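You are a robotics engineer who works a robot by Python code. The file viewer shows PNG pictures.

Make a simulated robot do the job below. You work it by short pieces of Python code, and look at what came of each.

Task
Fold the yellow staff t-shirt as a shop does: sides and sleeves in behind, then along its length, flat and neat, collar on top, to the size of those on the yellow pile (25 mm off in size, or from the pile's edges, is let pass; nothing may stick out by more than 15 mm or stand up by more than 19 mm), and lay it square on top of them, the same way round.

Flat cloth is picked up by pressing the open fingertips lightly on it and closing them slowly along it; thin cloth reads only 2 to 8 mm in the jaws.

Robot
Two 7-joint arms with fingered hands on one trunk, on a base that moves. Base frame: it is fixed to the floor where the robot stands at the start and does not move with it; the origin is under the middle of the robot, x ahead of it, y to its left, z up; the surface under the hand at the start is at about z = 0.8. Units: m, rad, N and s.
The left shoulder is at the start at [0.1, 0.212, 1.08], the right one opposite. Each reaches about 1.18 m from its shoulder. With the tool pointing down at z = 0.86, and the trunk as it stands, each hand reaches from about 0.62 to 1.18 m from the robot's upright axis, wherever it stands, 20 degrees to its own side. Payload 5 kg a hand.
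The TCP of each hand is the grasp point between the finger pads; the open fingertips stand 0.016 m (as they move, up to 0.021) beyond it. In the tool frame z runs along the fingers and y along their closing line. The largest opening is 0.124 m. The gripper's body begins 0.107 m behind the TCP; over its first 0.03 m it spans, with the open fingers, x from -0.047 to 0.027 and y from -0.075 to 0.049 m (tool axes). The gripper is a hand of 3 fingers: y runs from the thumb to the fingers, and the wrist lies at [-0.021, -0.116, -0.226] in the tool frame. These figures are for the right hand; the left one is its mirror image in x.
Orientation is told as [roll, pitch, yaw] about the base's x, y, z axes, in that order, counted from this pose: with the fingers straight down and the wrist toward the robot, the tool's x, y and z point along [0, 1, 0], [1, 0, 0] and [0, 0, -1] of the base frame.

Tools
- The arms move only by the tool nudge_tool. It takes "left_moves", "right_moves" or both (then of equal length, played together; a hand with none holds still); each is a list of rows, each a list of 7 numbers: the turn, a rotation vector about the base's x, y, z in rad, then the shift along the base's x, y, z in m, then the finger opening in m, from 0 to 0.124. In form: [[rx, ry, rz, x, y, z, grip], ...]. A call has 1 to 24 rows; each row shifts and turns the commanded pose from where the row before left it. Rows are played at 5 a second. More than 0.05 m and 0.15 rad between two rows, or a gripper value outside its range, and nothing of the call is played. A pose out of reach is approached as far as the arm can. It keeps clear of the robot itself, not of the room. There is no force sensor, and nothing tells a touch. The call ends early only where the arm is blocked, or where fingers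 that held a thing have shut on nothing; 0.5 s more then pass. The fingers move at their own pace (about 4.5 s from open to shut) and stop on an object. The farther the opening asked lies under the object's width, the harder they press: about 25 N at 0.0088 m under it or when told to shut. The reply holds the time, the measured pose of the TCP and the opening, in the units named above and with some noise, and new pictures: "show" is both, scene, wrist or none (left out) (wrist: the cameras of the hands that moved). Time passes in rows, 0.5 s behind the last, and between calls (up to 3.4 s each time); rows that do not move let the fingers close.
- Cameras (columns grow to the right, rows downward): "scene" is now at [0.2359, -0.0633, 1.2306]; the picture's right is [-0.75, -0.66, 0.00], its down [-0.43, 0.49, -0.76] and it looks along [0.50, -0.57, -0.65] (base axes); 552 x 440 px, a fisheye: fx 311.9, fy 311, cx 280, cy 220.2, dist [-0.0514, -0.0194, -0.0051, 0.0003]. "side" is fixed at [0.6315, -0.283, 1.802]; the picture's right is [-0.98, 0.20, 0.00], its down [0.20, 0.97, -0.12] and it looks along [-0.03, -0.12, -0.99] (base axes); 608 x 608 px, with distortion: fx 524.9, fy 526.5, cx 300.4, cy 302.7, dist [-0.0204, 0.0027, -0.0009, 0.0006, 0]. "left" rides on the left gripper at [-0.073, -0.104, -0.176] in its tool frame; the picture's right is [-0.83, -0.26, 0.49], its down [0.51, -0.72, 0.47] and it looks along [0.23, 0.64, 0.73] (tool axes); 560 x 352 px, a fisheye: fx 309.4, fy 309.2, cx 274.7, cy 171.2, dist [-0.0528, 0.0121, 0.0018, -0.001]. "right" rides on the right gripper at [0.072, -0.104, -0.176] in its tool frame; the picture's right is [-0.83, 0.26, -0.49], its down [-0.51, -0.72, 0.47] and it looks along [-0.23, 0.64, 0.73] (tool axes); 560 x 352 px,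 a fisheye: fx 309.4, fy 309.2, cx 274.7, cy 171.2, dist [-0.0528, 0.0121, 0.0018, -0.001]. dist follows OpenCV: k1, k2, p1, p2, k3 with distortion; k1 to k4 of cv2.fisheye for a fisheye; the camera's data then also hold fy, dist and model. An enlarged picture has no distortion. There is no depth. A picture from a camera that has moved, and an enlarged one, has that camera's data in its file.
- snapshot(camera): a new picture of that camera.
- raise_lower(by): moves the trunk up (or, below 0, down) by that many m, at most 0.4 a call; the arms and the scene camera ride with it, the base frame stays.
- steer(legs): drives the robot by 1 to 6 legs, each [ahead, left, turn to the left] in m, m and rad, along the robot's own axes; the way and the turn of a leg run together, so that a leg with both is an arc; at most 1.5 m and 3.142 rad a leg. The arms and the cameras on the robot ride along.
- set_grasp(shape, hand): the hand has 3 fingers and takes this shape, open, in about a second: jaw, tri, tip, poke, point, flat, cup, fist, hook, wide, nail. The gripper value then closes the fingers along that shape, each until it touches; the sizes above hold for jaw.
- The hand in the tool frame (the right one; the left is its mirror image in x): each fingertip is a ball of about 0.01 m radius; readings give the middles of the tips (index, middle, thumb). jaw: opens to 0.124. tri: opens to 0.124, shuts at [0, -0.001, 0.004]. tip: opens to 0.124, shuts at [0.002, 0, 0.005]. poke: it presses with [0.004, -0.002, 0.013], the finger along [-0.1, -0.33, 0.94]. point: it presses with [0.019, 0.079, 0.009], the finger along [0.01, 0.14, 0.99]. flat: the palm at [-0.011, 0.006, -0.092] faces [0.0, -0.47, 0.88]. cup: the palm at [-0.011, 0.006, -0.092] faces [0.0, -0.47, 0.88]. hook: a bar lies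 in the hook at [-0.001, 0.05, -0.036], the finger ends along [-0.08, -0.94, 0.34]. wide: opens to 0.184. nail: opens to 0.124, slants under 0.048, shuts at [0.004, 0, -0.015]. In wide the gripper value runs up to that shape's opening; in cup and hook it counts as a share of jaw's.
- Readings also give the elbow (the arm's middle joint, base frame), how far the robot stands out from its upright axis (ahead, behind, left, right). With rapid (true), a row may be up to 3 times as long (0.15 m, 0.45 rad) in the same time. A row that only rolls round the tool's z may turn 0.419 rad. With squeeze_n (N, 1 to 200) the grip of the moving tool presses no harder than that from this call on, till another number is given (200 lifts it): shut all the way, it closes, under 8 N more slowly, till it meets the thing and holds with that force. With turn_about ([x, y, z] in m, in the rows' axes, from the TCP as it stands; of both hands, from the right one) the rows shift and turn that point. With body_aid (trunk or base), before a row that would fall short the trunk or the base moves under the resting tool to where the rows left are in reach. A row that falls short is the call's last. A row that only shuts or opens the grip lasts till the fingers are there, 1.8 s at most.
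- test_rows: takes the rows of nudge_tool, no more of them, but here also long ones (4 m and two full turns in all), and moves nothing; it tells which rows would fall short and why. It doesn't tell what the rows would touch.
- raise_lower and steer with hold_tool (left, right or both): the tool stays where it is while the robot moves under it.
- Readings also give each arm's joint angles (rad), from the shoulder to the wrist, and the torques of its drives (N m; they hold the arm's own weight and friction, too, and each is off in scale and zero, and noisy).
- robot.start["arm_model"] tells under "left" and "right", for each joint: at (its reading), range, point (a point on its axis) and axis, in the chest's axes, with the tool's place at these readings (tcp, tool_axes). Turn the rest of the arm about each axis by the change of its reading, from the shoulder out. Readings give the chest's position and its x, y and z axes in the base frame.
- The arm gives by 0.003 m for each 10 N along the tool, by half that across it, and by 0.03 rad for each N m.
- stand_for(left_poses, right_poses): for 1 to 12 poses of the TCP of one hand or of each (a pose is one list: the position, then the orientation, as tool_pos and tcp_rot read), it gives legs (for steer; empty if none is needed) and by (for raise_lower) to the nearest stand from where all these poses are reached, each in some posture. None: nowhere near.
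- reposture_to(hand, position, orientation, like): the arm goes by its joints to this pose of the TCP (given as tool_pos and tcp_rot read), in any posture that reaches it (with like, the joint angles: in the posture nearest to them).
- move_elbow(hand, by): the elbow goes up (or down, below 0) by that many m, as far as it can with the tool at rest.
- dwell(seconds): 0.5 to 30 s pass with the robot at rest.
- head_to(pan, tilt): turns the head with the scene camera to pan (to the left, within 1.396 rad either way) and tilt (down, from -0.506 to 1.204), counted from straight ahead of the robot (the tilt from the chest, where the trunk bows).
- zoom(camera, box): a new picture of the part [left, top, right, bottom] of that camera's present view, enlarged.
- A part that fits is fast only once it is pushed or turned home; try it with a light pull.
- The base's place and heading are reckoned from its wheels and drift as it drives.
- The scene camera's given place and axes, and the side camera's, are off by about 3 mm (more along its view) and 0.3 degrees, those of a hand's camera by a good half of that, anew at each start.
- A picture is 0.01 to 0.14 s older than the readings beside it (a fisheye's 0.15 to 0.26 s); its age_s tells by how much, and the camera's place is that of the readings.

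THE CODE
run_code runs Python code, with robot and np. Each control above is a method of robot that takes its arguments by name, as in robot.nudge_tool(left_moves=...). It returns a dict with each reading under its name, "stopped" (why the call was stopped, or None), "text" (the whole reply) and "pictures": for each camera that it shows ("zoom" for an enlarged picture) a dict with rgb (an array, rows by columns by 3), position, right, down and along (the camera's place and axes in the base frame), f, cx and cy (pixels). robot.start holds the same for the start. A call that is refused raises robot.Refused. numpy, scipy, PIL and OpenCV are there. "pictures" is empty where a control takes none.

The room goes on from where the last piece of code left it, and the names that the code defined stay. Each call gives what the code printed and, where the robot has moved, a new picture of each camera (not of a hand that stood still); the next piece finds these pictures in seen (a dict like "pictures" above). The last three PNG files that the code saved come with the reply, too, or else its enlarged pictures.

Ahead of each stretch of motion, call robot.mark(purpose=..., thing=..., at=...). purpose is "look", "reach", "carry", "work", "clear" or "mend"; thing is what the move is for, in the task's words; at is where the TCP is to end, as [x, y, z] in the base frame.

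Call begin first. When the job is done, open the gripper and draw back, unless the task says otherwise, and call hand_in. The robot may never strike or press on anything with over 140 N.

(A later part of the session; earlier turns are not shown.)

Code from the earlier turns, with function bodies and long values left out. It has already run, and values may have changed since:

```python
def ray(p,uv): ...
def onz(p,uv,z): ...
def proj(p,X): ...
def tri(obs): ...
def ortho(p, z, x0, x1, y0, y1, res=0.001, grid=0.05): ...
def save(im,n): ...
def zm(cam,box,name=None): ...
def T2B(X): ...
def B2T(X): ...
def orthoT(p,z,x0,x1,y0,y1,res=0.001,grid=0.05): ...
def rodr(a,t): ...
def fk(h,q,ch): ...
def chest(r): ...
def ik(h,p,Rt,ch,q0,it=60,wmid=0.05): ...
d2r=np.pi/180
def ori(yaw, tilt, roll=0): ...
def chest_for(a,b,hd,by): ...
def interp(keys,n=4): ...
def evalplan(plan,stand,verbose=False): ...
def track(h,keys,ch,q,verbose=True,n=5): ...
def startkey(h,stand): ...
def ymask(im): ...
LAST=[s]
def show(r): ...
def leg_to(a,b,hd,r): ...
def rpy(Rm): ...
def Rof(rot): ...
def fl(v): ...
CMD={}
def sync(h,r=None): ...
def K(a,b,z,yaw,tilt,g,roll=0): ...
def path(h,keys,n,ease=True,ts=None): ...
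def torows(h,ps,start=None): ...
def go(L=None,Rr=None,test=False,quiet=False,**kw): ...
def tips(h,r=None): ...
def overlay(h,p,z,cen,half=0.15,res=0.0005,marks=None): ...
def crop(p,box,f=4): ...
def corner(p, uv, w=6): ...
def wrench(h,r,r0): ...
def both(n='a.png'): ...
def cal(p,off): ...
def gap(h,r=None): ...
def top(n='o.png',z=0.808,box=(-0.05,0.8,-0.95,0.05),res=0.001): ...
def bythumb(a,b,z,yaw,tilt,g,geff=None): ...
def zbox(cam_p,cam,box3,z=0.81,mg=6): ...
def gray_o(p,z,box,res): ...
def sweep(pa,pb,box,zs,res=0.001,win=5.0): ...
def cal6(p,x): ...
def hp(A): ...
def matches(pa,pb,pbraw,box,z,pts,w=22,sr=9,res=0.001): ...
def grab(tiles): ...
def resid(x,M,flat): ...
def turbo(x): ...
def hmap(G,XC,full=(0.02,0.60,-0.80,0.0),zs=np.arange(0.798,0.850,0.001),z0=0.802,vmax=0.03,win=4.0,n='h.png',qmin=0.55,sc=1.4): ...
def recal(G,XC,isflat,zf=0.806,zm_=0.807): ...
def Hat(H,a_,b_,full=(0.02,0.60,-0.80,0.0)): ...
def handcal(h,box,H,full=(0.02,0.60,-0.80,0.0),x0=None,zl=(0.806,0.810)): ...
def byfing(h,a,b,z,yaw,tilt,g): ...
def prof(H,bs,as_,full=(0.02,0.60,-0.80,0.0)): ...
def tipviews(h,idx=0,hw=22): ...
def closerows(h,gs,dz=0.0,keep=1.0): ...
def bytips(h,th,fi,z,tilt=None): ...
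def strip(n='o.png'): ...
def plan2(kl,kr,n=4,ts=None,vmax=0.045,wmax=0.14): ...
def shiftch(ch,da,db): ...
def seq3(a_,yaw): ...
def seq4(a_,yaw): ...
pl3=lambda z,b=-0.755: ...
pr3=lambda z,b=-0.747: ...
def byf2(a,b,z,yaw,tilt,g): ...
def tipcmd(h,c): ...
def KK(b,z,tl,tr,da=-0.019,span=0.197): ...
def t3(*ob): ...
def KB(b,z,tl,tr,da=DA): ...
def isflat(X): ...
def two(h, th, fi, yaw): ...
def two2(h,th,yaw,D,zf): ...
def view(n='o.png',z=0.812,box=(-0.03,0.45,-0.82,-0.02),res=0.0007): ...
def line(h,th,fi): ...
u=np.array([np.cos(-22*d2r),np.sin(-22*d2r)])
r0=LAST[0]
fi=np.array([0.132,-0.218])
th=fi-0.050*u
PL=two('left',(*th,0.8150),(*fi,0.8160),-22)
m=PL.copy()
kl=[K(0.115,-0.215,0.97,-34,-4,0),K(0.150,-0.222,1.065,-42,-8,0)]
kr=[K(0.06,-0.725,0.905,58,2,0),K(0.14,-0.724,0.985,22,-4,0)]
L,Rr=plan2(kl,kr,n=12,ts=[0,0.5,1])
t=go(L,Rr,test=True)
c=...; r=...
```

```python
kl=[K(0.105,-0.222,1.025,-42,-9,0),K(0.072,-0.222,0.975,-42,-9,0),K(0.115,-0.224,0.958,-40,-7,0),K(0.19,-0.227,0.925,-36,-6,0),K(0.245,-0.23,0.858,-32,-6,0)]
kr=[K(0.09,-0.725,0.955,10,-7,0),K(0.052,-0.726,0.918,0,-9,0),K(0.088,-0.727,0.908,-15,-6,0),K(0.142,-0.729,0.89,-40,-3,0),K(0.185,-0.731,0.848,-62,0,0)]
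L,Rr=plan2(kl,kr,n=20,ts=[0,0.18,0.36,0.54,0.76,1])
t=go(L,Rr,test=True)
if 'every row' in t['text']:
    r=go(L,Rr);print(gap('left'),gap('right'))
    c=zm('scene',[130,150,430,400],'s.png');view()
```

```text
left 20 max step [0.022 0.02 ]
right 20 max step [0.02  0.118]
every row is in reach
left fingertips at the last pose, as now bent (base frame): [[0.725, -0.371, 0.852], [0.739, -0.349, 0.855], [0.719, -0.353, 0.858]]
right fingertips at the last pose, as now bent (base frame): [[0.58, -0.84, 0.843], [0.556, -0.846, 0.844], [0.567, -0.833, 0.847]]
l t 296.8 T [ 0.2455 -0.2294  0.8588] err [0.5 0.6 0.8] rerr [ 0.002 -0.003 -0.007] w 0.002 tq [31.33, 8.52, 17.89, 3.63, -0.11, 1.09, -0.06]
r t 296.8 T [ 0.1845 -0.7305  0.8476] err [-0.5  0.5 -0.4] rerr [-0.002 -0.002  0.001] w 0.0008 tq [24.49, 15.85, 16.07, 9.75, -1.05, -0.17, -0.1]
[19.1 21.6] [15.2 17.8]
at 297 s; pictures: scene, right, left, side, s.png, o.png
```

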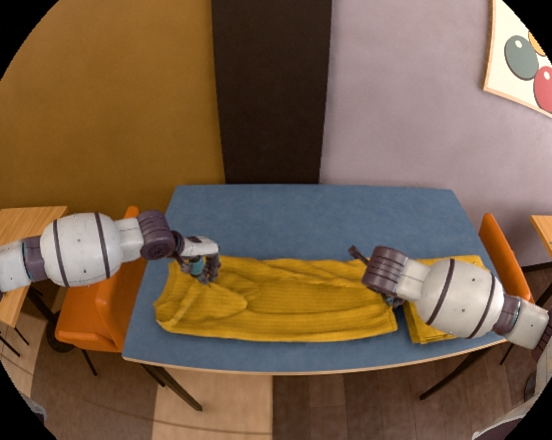

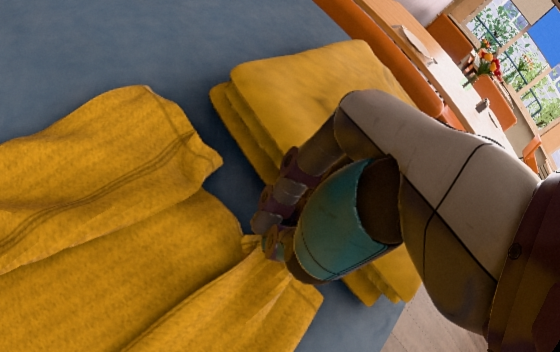

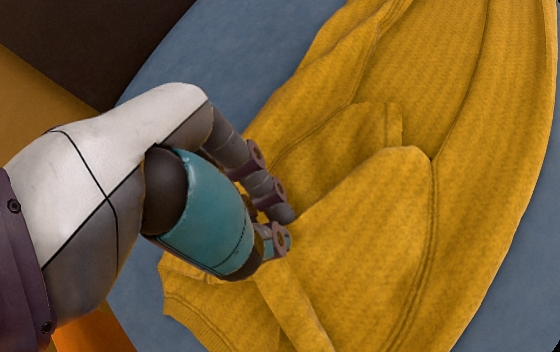

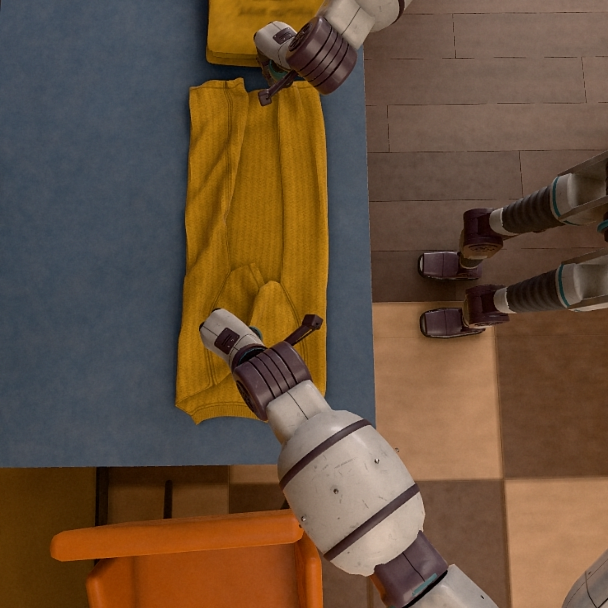

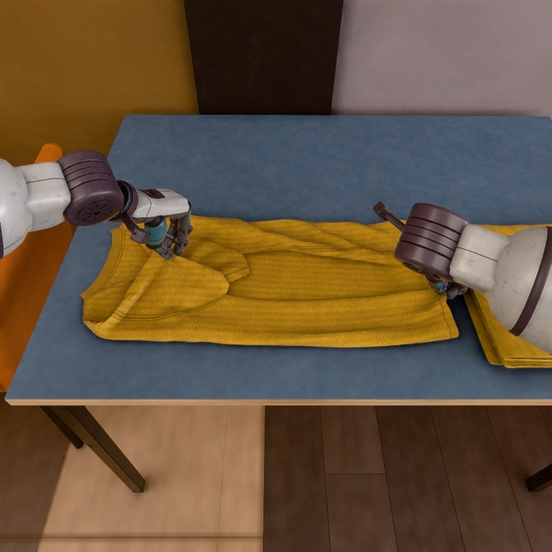

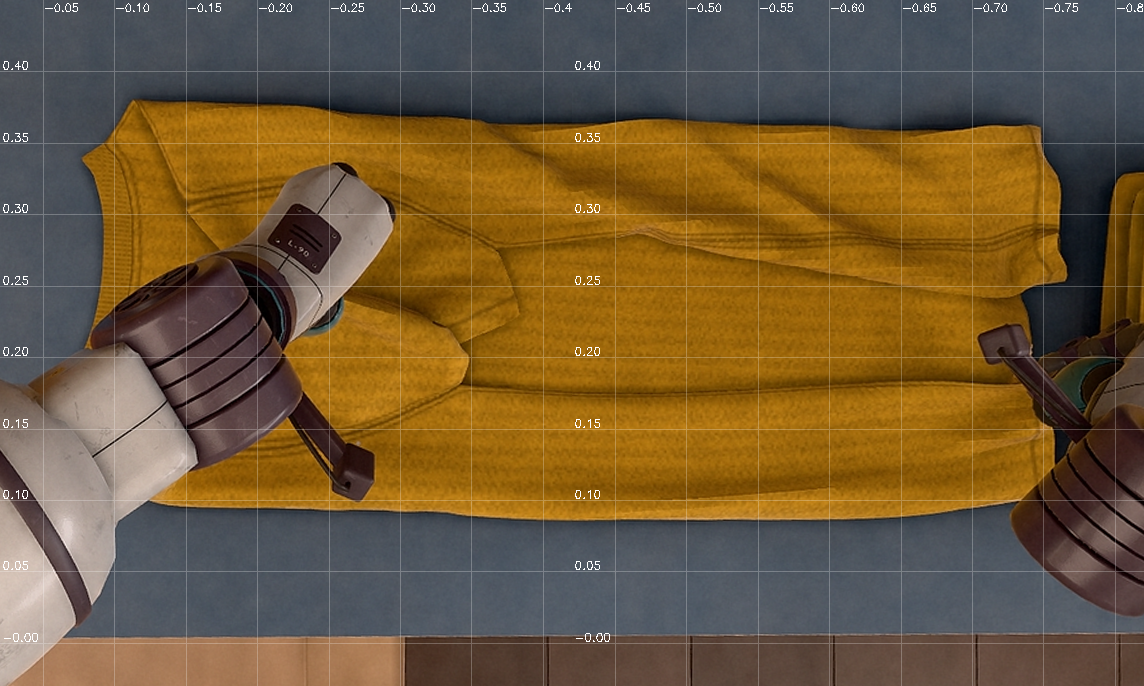

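```python
kl=[K(0.228,-0.228,0.905,-32,3,0),K(0.195,-0.225,0.94,-32,12,0),K(0.178,-0.222,0.895,-32,20,0),K(0.172,-0.221,0.845,-32,24,0)]
q=K(0.187,-0.733,0.836,-66,0,0)
L,Rr=plan2(kl,[q,q,q,q],n=13,ts=[0,0.25,0.48,0.74,1])
t=go(L,Rr,test=True)
if 'every row' in t['text']:
    r=go(L,Rr);print(gap('left'),gap('right'))
    pl=zm('left',[200,100,452,352],'a.png');c=zm('scene',[140,240,280,380],'s.png');view()
```

```text
left 13 max step [0.023 0.064]
right 13 max step [0.005 0.027]
every row is in reach
left fingertips at the last pose, as now bent (base frame): [[0.656, -0.35, 0.846], [0.67, -0.327, 0.846], [0.649, -0.331, 0.843]]
right fingertips at the last pose, as now bent (base frame): [[0.582, -0.842, 0.831], [0.556, -0.848, 0.832], [0.568, -0.836, 0.834]]
l t 299.9 T [ 0.1726 -0.2207  0.8458] err [0.6 0.3 0.8] rerr [ 0.002 -0.002 -0.001] w 0.0016 tq [18.95, 21.77, 14.78, 7.73, -0.18, 0.58, -0.09]
r t 299.9 T [ 0.1868 -0.732   0.8357] err [-0.2  1.  -0.3] rerr [-0.001 -0.003  0.004] w 0.0008 tq [24.24, 14.67, 15.83, 9.23, -1.0, -0.28, -0.07]
[19.  20.3] [15.2 17.8]
at 300 s; pictures: scene, right, left, side, a.png, s.png, o.png
```

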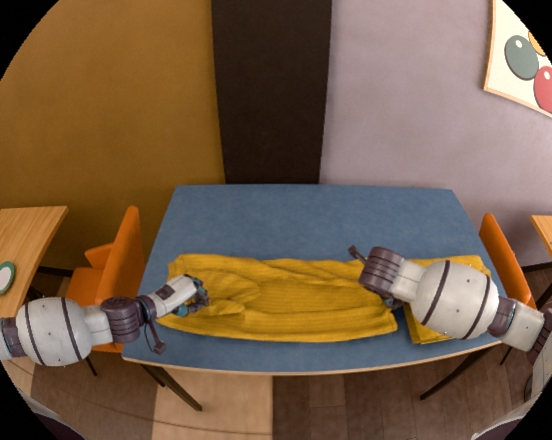

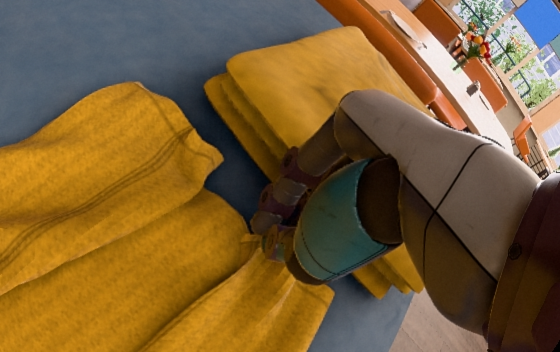

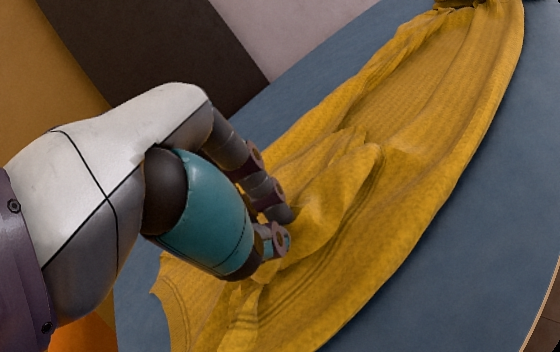

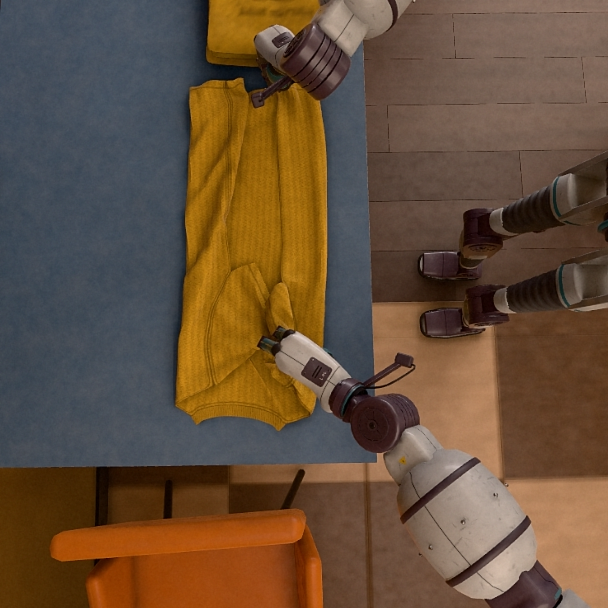

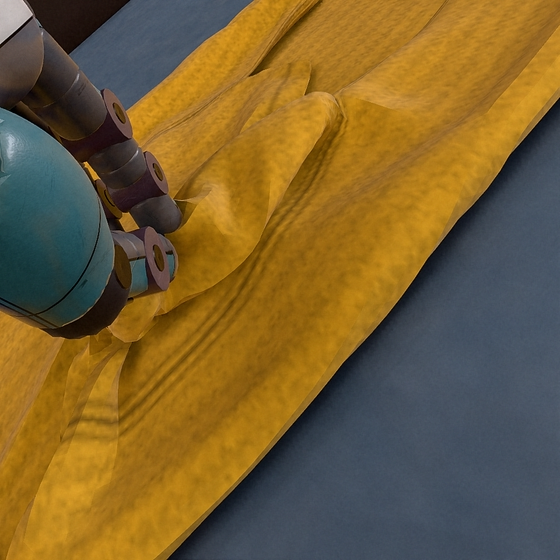

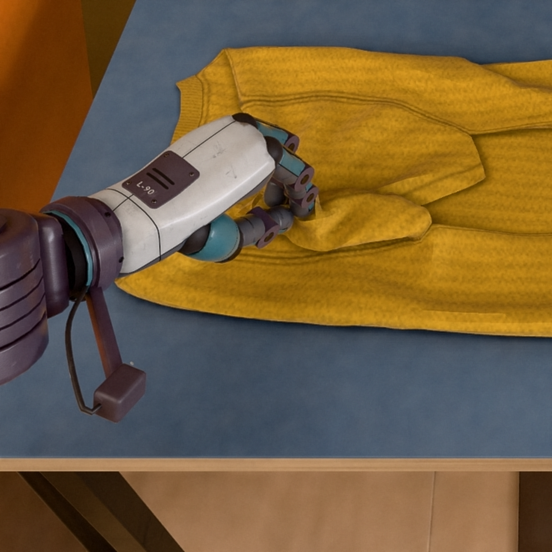

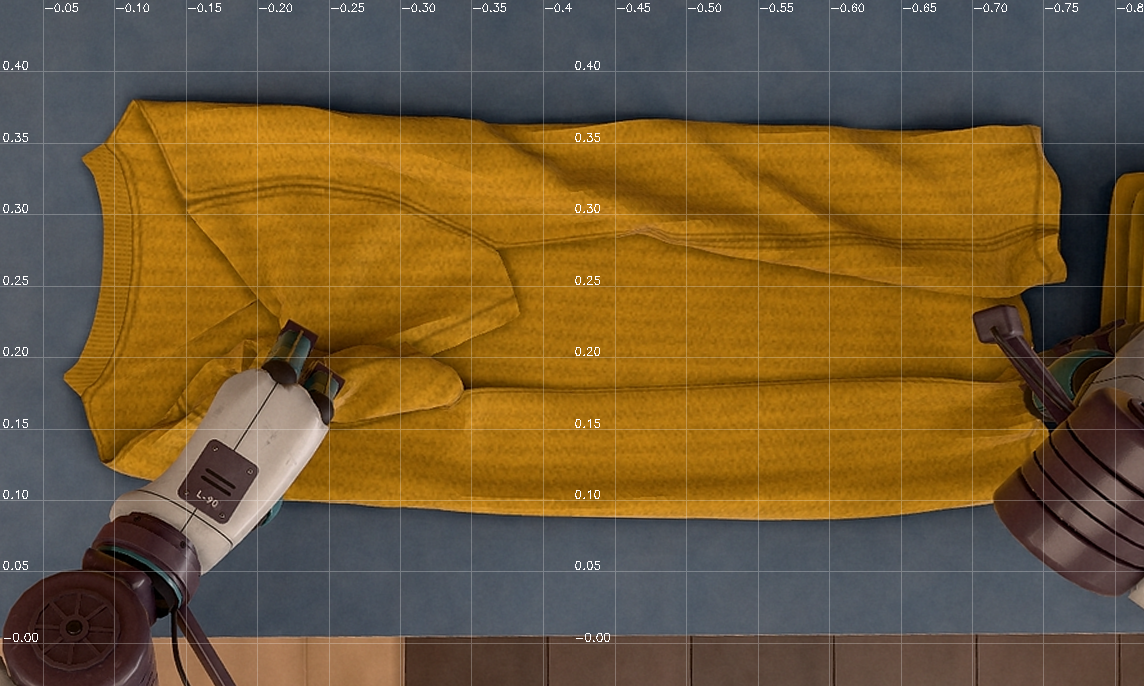

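```python
ps=zm('side',[245,270,335,400],'b.png');c=zm('scene',[190,270,260,340],'s.png');pl=zm('left',[270,120,400,290],'a.png')
```

```text
at 300 s; pictures: b.png, s.png, a.png
```

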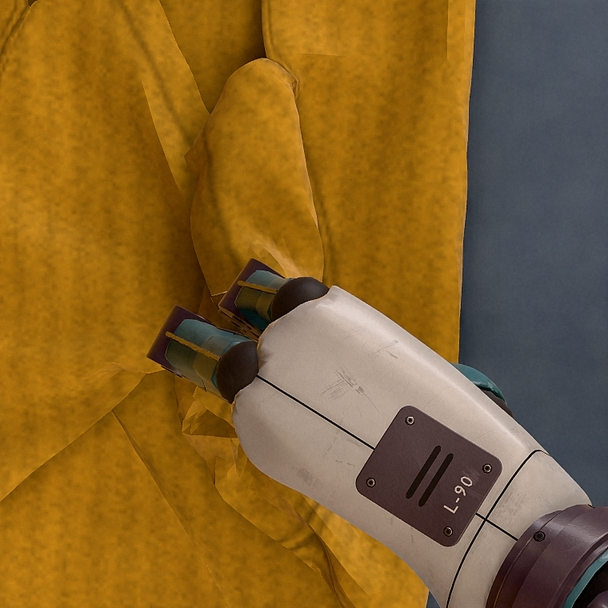

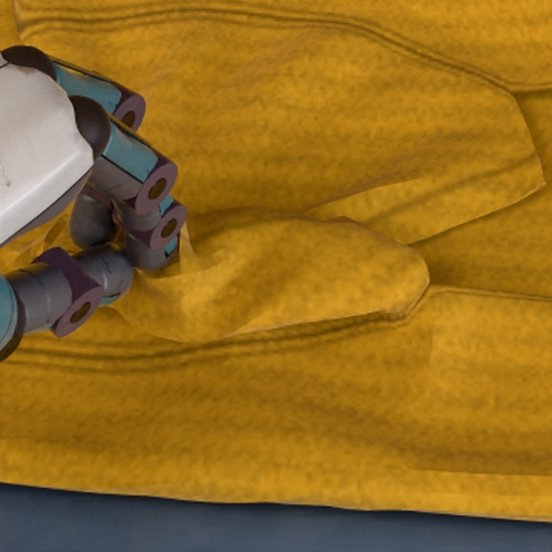

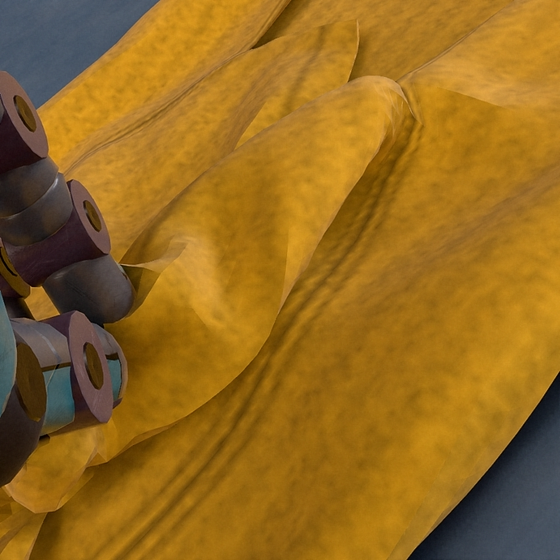

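```python
kl=[K(0.13,-0.212,0.85,-30,14,0),K(0.085,-0.203,0.85,-28,6,0)]
L,_=plan2(kl,None,n=7)
t=go(L,None,test=True)
if 'every row' in t['text']:
    r=go(L,None);print(gap('left'))
    pl=zm('left',[200,100,452,352],'a.png');c=zm('scene',[150,250,270,370],'s.png');view()
```

```text
left 7 max step [0.019 0.071]
every row is in reach
left fingertips at the last pose, as now bent (base frame): [[0.575, -0.314, 0.847], [0.586, -0.292, 0.848], [0.567, -0.297, 0.849]]
l t 301.5 T [ 0.0856 -0.2025  0.8503] err [0.6 0.5 0.3] rerr [ 0.002 -0.001 -0.001] w 0.0016 tq [17.43, 18.3, 13.38, 6.75, -0.37, 0.78, -0.12]
[19.  20.3]
at 302 s; pictures: scene, left, side, a.png, s.png, o.png
```

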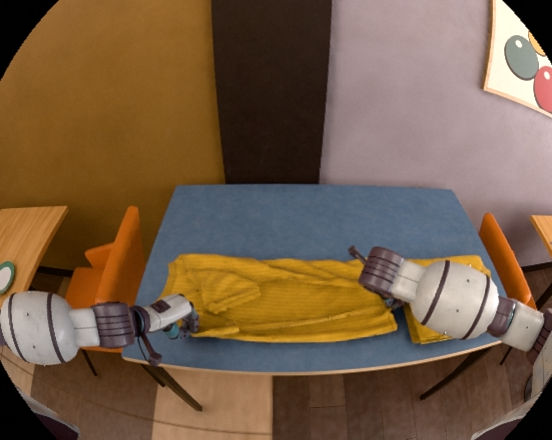

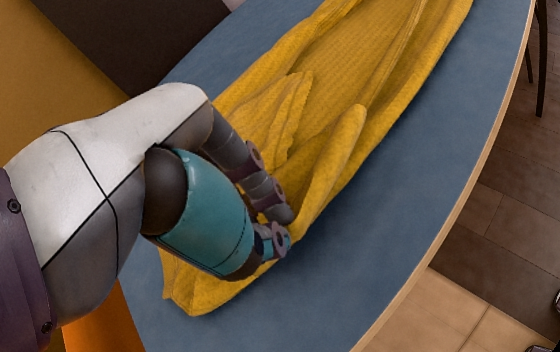

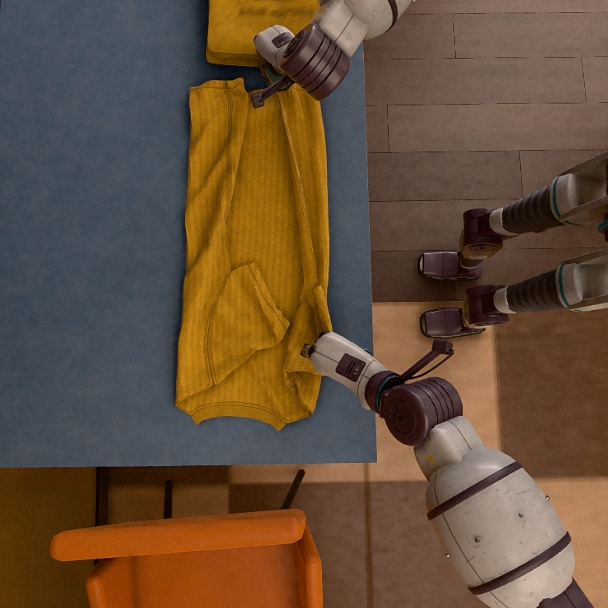

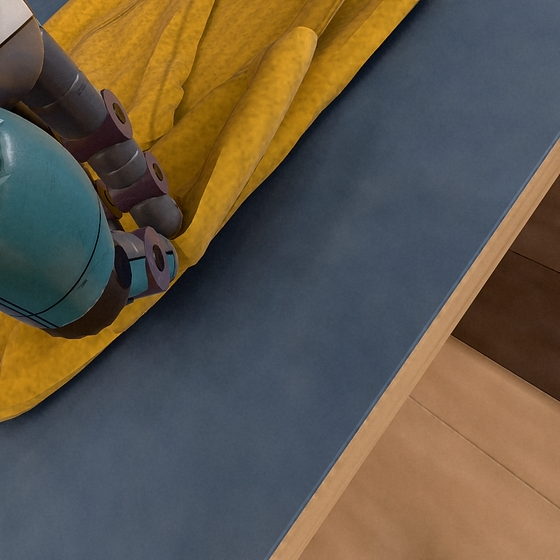

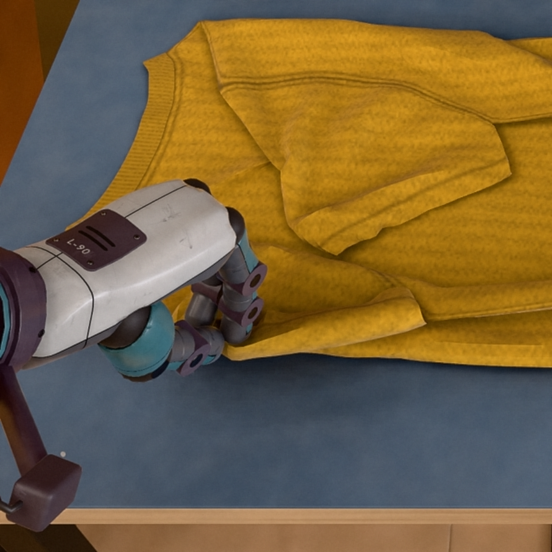

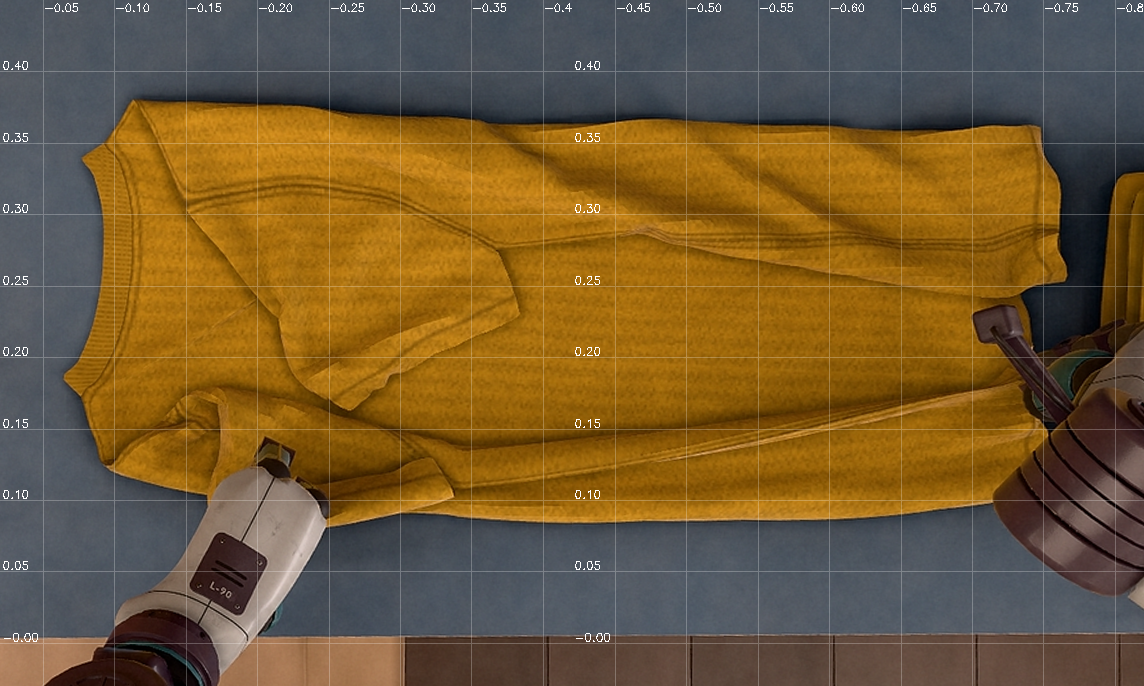

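```python
ps=zm('side',[265,270,355,400],'b.png');c=zm('scene',[180,295,250,365],'s.png');pl=zm('left',[265,90,405,260],'a.png')
```

```text
at 302 s; pictures: b.png, s.png, a.png
```

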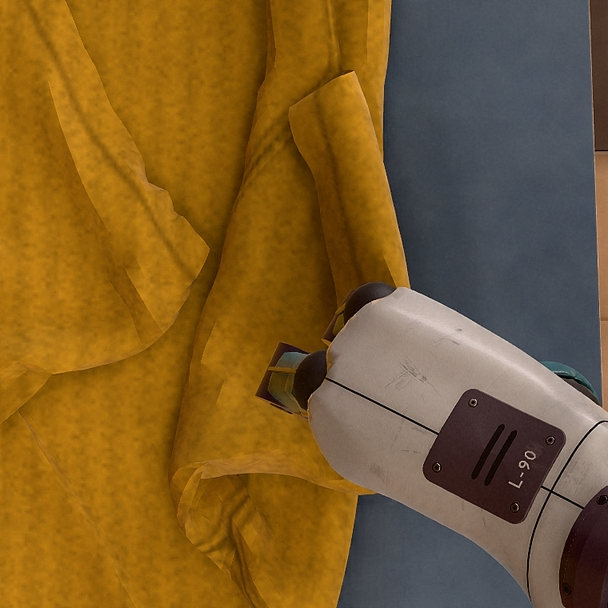

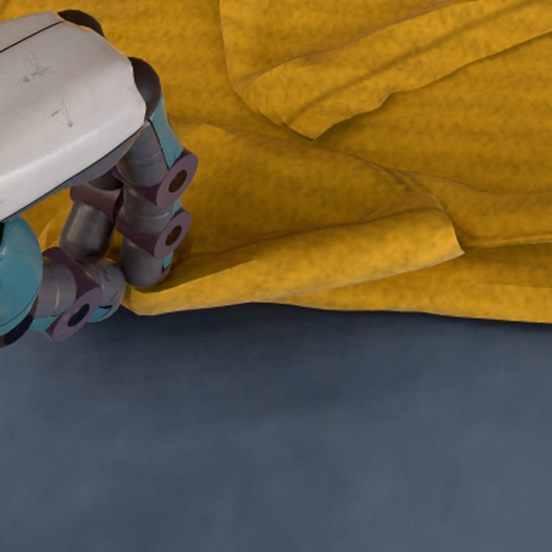

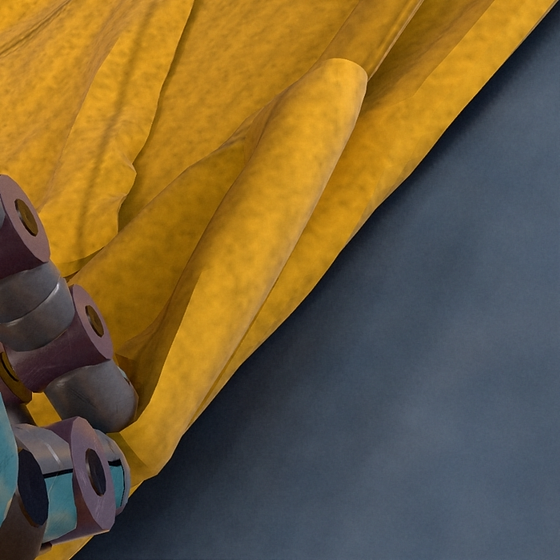

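```python
c=CMD['left'].copy();L=[]
for dz,g_ in((-0.004,0.006),(-0.005,0.012),(-0.003,0.017),(0.004,0.022),(0.018,0.027)):
    p=c.copy();p[2]+=dz;p[6]=g_;L.append(p)
CMD0=CMD['left'].copy();CMD['left']=L[-1].copy()
L2,_=plan2([K(0.092,-0.225,0.892,-24,3,0.033),K(0.112,-0.295,0.895,-15,0,0.036)],None,n=6);CMD['left']=CMD0
r=go(L+list(L2),None)
pl=zm('left',[200,140,412,352],'a.png');c=zm('scene',[150,250,270,370],'s.png')
save(overlay('left',robot.snapshot(camera='left')['pictures']['left'],0.83,CMD['left'][:2],half=0.14,res=0.0004),'b.png')
```

```text
l t 304.6 T [ 0.1127 -0.2946  0.8956] err [0.7 0.4 0.6] rerr [ 0.002 -0.001 -0.004] w 0.0351 tq [22.71, 12.92, 14.26, 7.82, -0.89, 0.74, -0.08]
at 305 s; pictures: scene, left, side, a.png, s.png, b.png
```

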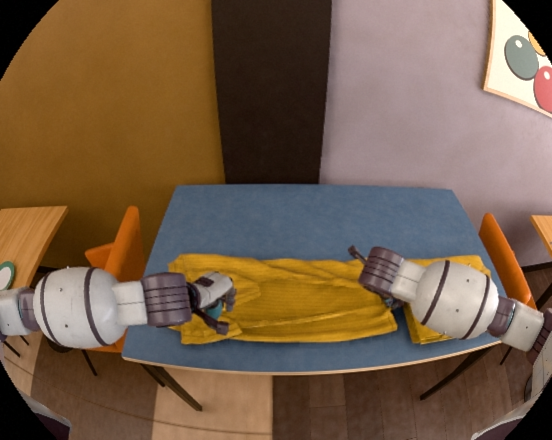

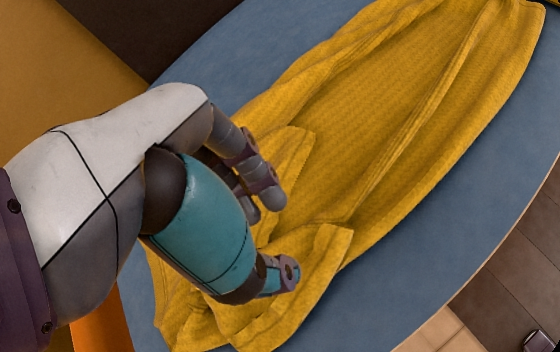

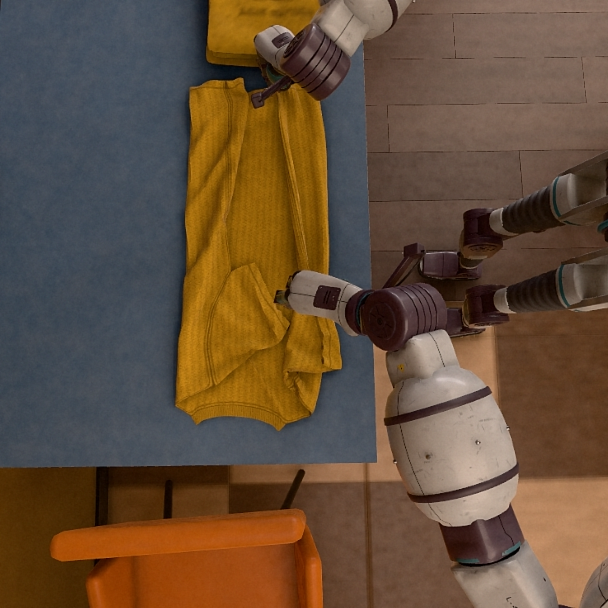

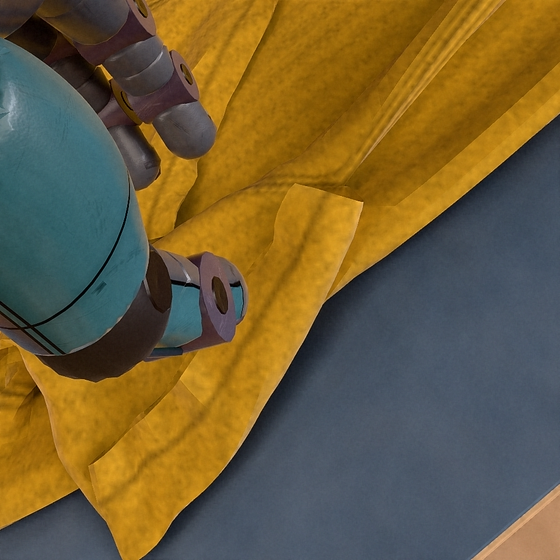

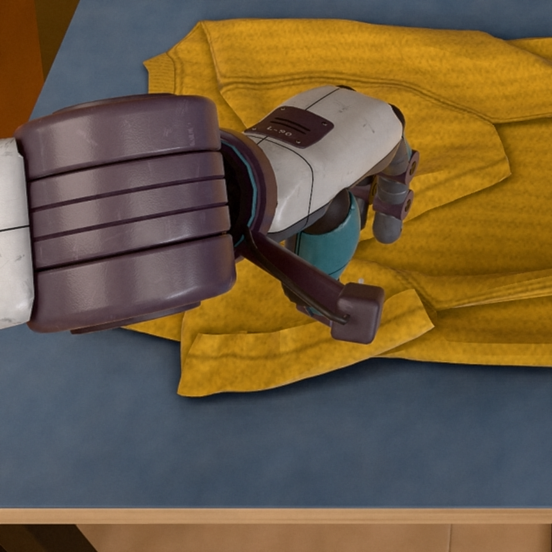

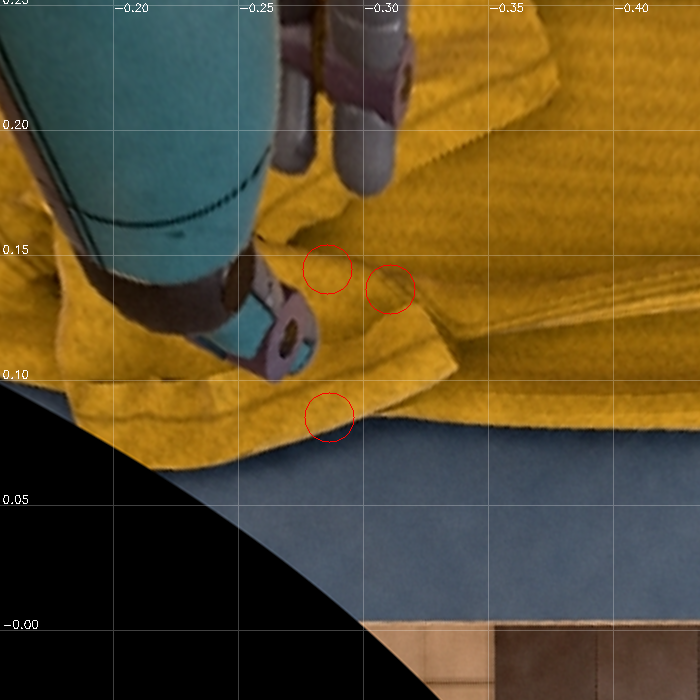

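```python
u=np.array([np.cos(-76*d2r),np.sin(-76*d2r)]);cen=np.array([0.089,-0.256])
th=cen-0.025*u;fi=cen+0.025*u
PL=two('left',(*th,0.818),(*fi,0.8195),-76);h1=PL.copy();h1[2]+=0.045
L,_=plan2([h1],None,n=6)
r=go(L,None)
pl=zm('left',[200,140,412,352],'a.png');c=zm('scene',[150,250,270,370],'s.png')
save(overlay('left',robot.snapshot(camera='left')['pictures']['left'],0.83,CMD['left'][:2],half=0.12,res=0.0004),'b.png')
```

```text
l t 307.0 T [ 0.09   -0.2551  0.8684] err [1.1 0.4 0.7] rerr [-0.002 -0.005 -0.002] w 0.0316 tq [23.8, 9.26, 15.69, 4.58, 0.76, 1.12, -0.07]
at 307 s; pictures: scene, left, side, a.png, s.png, b.png
```

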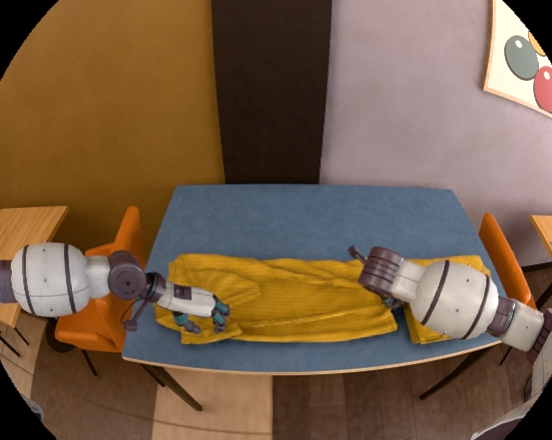

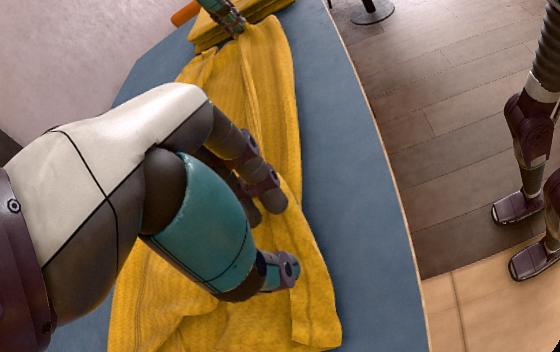

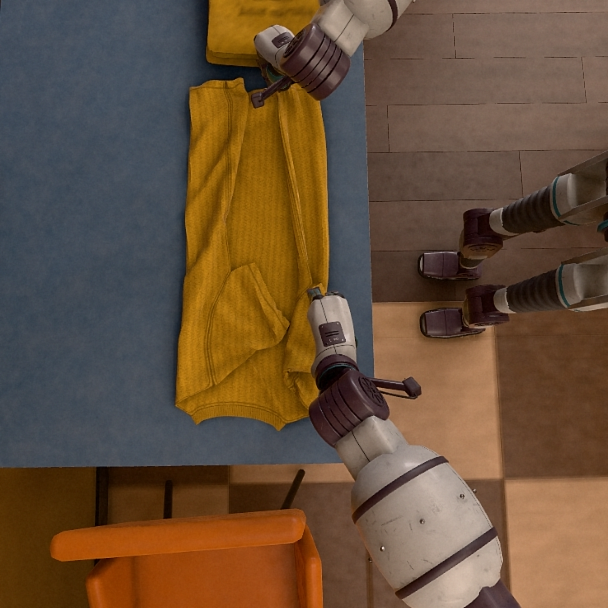

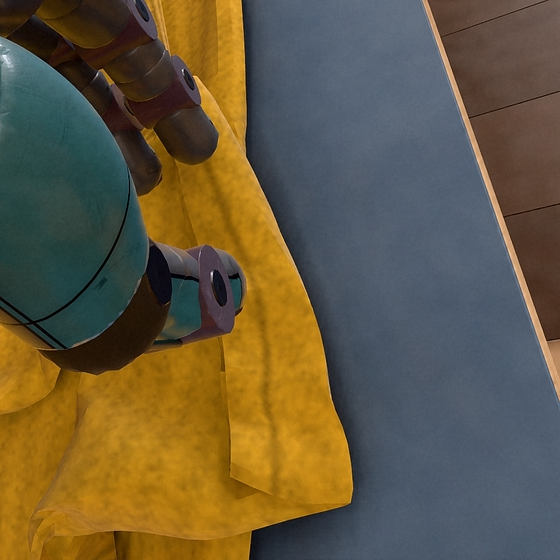

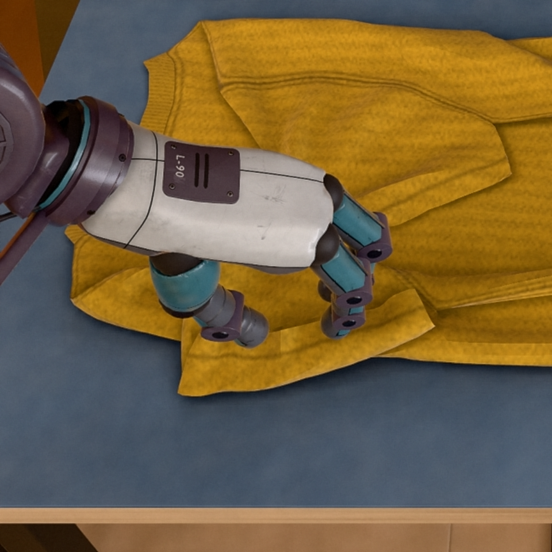

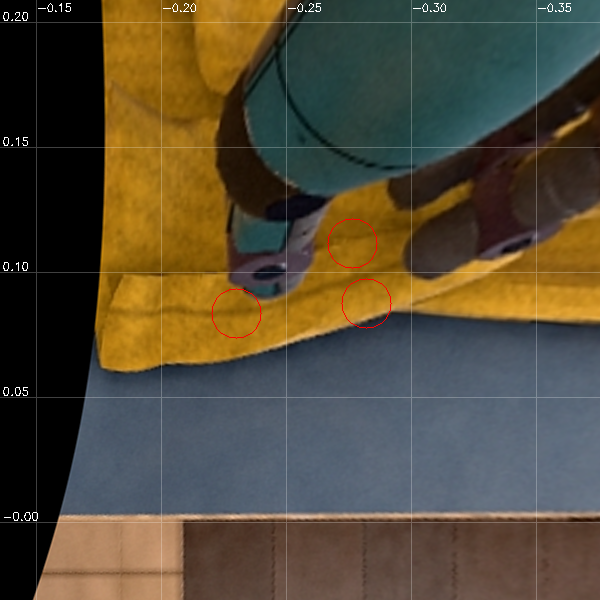

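```python
r0=LAST[0]
cen=np.array([0.090,-0.255]);th=cen-0.025*u;fi=cen+0.025*u
PL=two('left',(*th,0.8155),(*fi,0.8185),-76)
L,_=plan2([PL],None,n=5)
r=go(L,None)
print(tips('left'),wrench('left',r,r0))
pl0=zm('left',[215,170,375,330])
L=[]
for g_ in(0.026,0.021,0.016,0.011,0.006,0.0,0.0):
    p=PL.copy();p[6]=g_;p[2]-=0.001*(1-g_/0.03);L.append(p)
r=go(L,None)
print(tips('left'),wrench('left',r,r0),gap('left'))
pl=zm('left',[215,170,375,330]);save(np.hstack([pl0['rgb'],pl['rgb']]),'a.png');c=zm('scene',[165,290,245,370],'s.png')
```

```text
l t 308.5 T [ 0.0907 -0.2539  0.8224] err [0.8 0.5 1.4] rerr [-0.003 -0.003 -0.002] w 0.0312 tq [23.08, 10.72, 14.26, 4.66, 0.58, 0.85, -0.08]
[[ 0.0882 -0.2809  0.8198]
 [ 0.112  -0.2754  0.8199]
 [ 0.084  -0.2291  0.8159]] [ 1.0678 -1.6334  0.3772]
l t 310.7 T [ 0.0902 -0.2542  0.8215] err [0.4 0.2 1.5] rerr [-0.003 -0.003 -0.002] w 0.007 tq [23.75, 11.93, 14.37, 4.37, 0.49, 0.74, -0.15]
[[ 0.0861 -0.2677  0.8195]
 [ 0.1089 -0.2603  0.8189]
 [ 0.0877 -0.2477  0.8205]] [ 1.2621 -3.4716 -1.0727] [20.1 24.8]
at 311 s; pictures: scene, left, side, a.png, s.png
```

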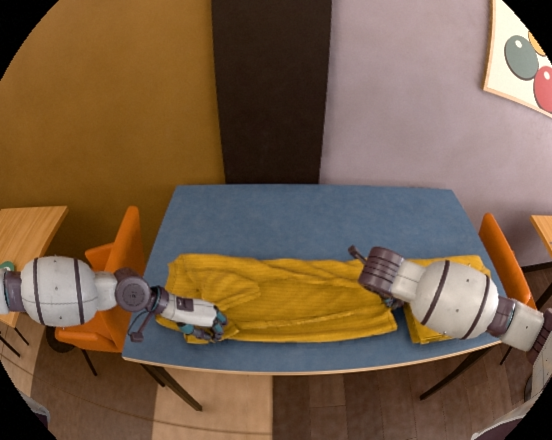

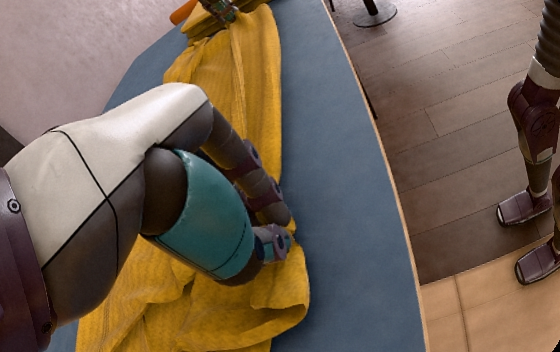

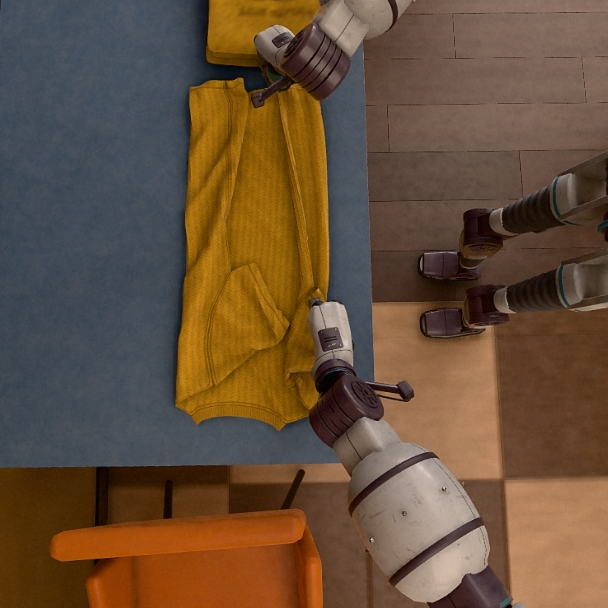

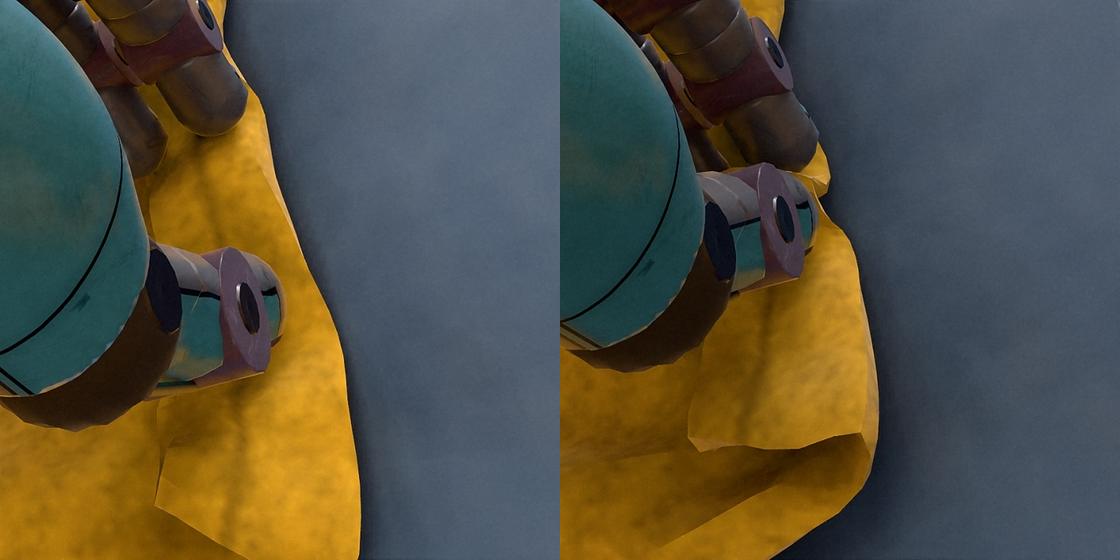

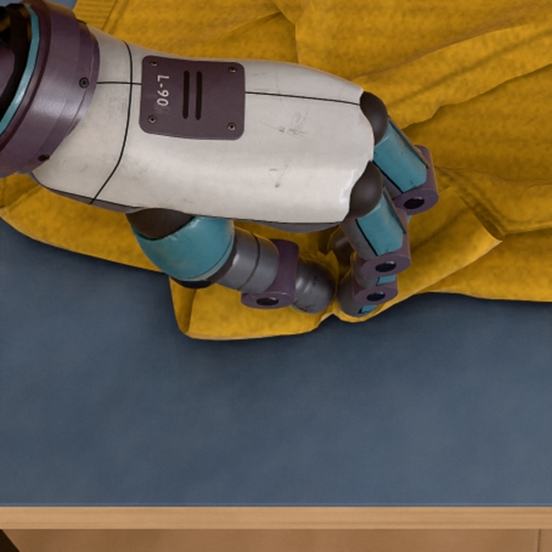

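```python
kl=[K(0.10,-0.256,0.848,-78,3,0),K(0.14,-0.262,0.853,-85,1,0),K(0.19,-0.272,0.850,-95,0,0)]
L,_=plan2(kl,None,n=9)
r=go(L,None);print(gap('left'))
pl=zm('left',[200,140,412,352],'a.png');c=zm('scene',[150,245,280,375],'s.png');view()
```

```text
l t 313.0 T [ 0.1911 -0.2716  0.8507] err [1.1 0.4 0.7] rerr [-0.    -0.003  0.001] w 0.0062 tq [34.43, 7.2, 17.96, 3.4, 1.1, 0.49, 0.01]
[19.5 23. ]
at 313 s; pictures: scene, left, side, a.png, s.png, o.png
```

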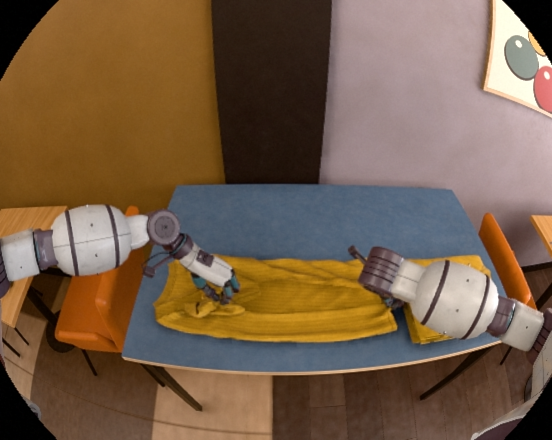

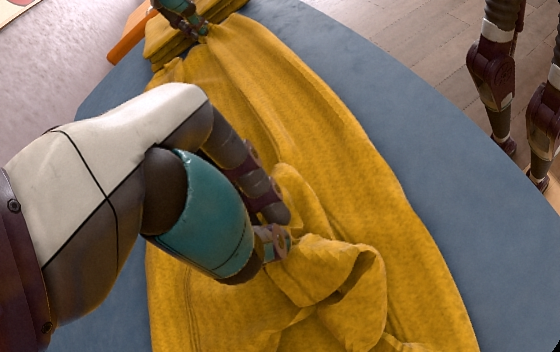

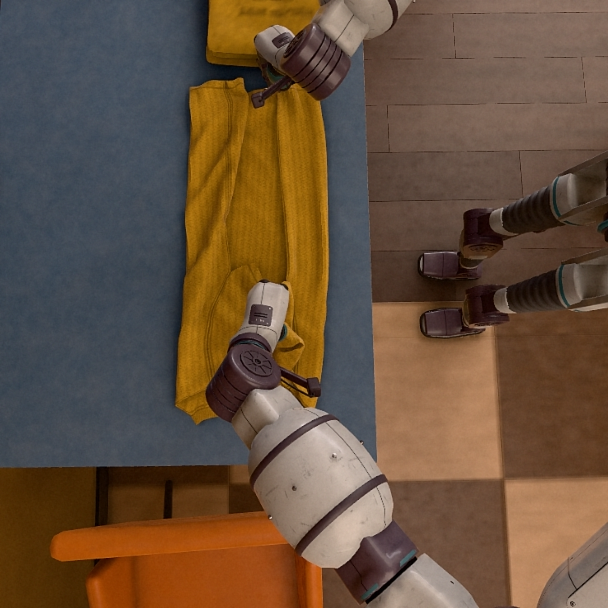

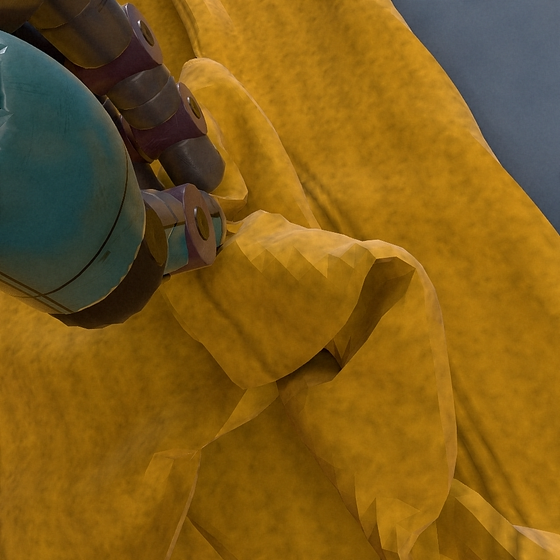

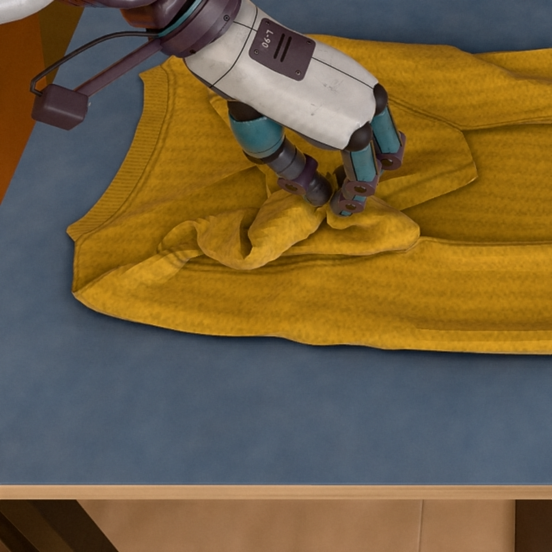

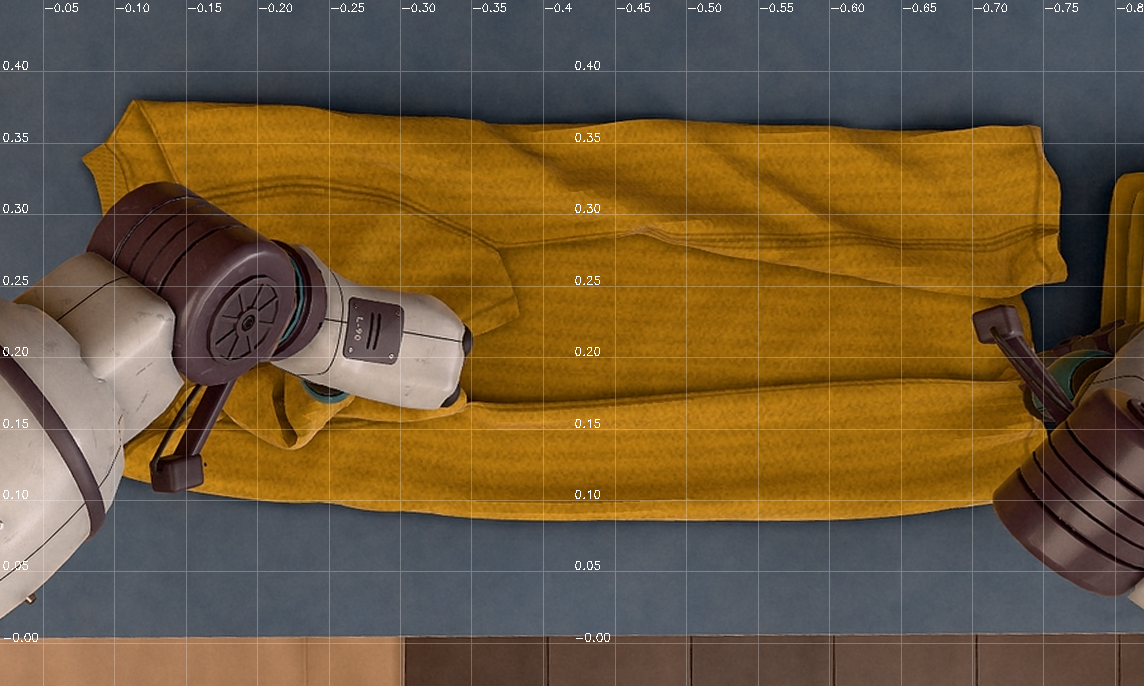

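```python
kl=[K(0.225,-0.277,0.858,-103,0,0),K(0.262,-0.283,0.845,-112,0,0)]
L,_=plan2(kl,None,n=7)
r=go(L,None);print(gap('left'))
pl=zm('left',[200,140,412,352],'a.png');c=zm('scene',[150,235,280,365],'s.png');view()
```

```text
l t 315.1 T [ 0.2631 -0.2832  0.846 ] err [ 1.1 -0.2  1. ] rerr [0.003 0.003 0.001] w 0.0062 tq [40.47, 6.07, 16.86, 2.0, 1.23, 0.11, -0.01]
[19.5 23. ]
at 315 s; pictures: scene, left, side, a.png, s.png, o.png
```

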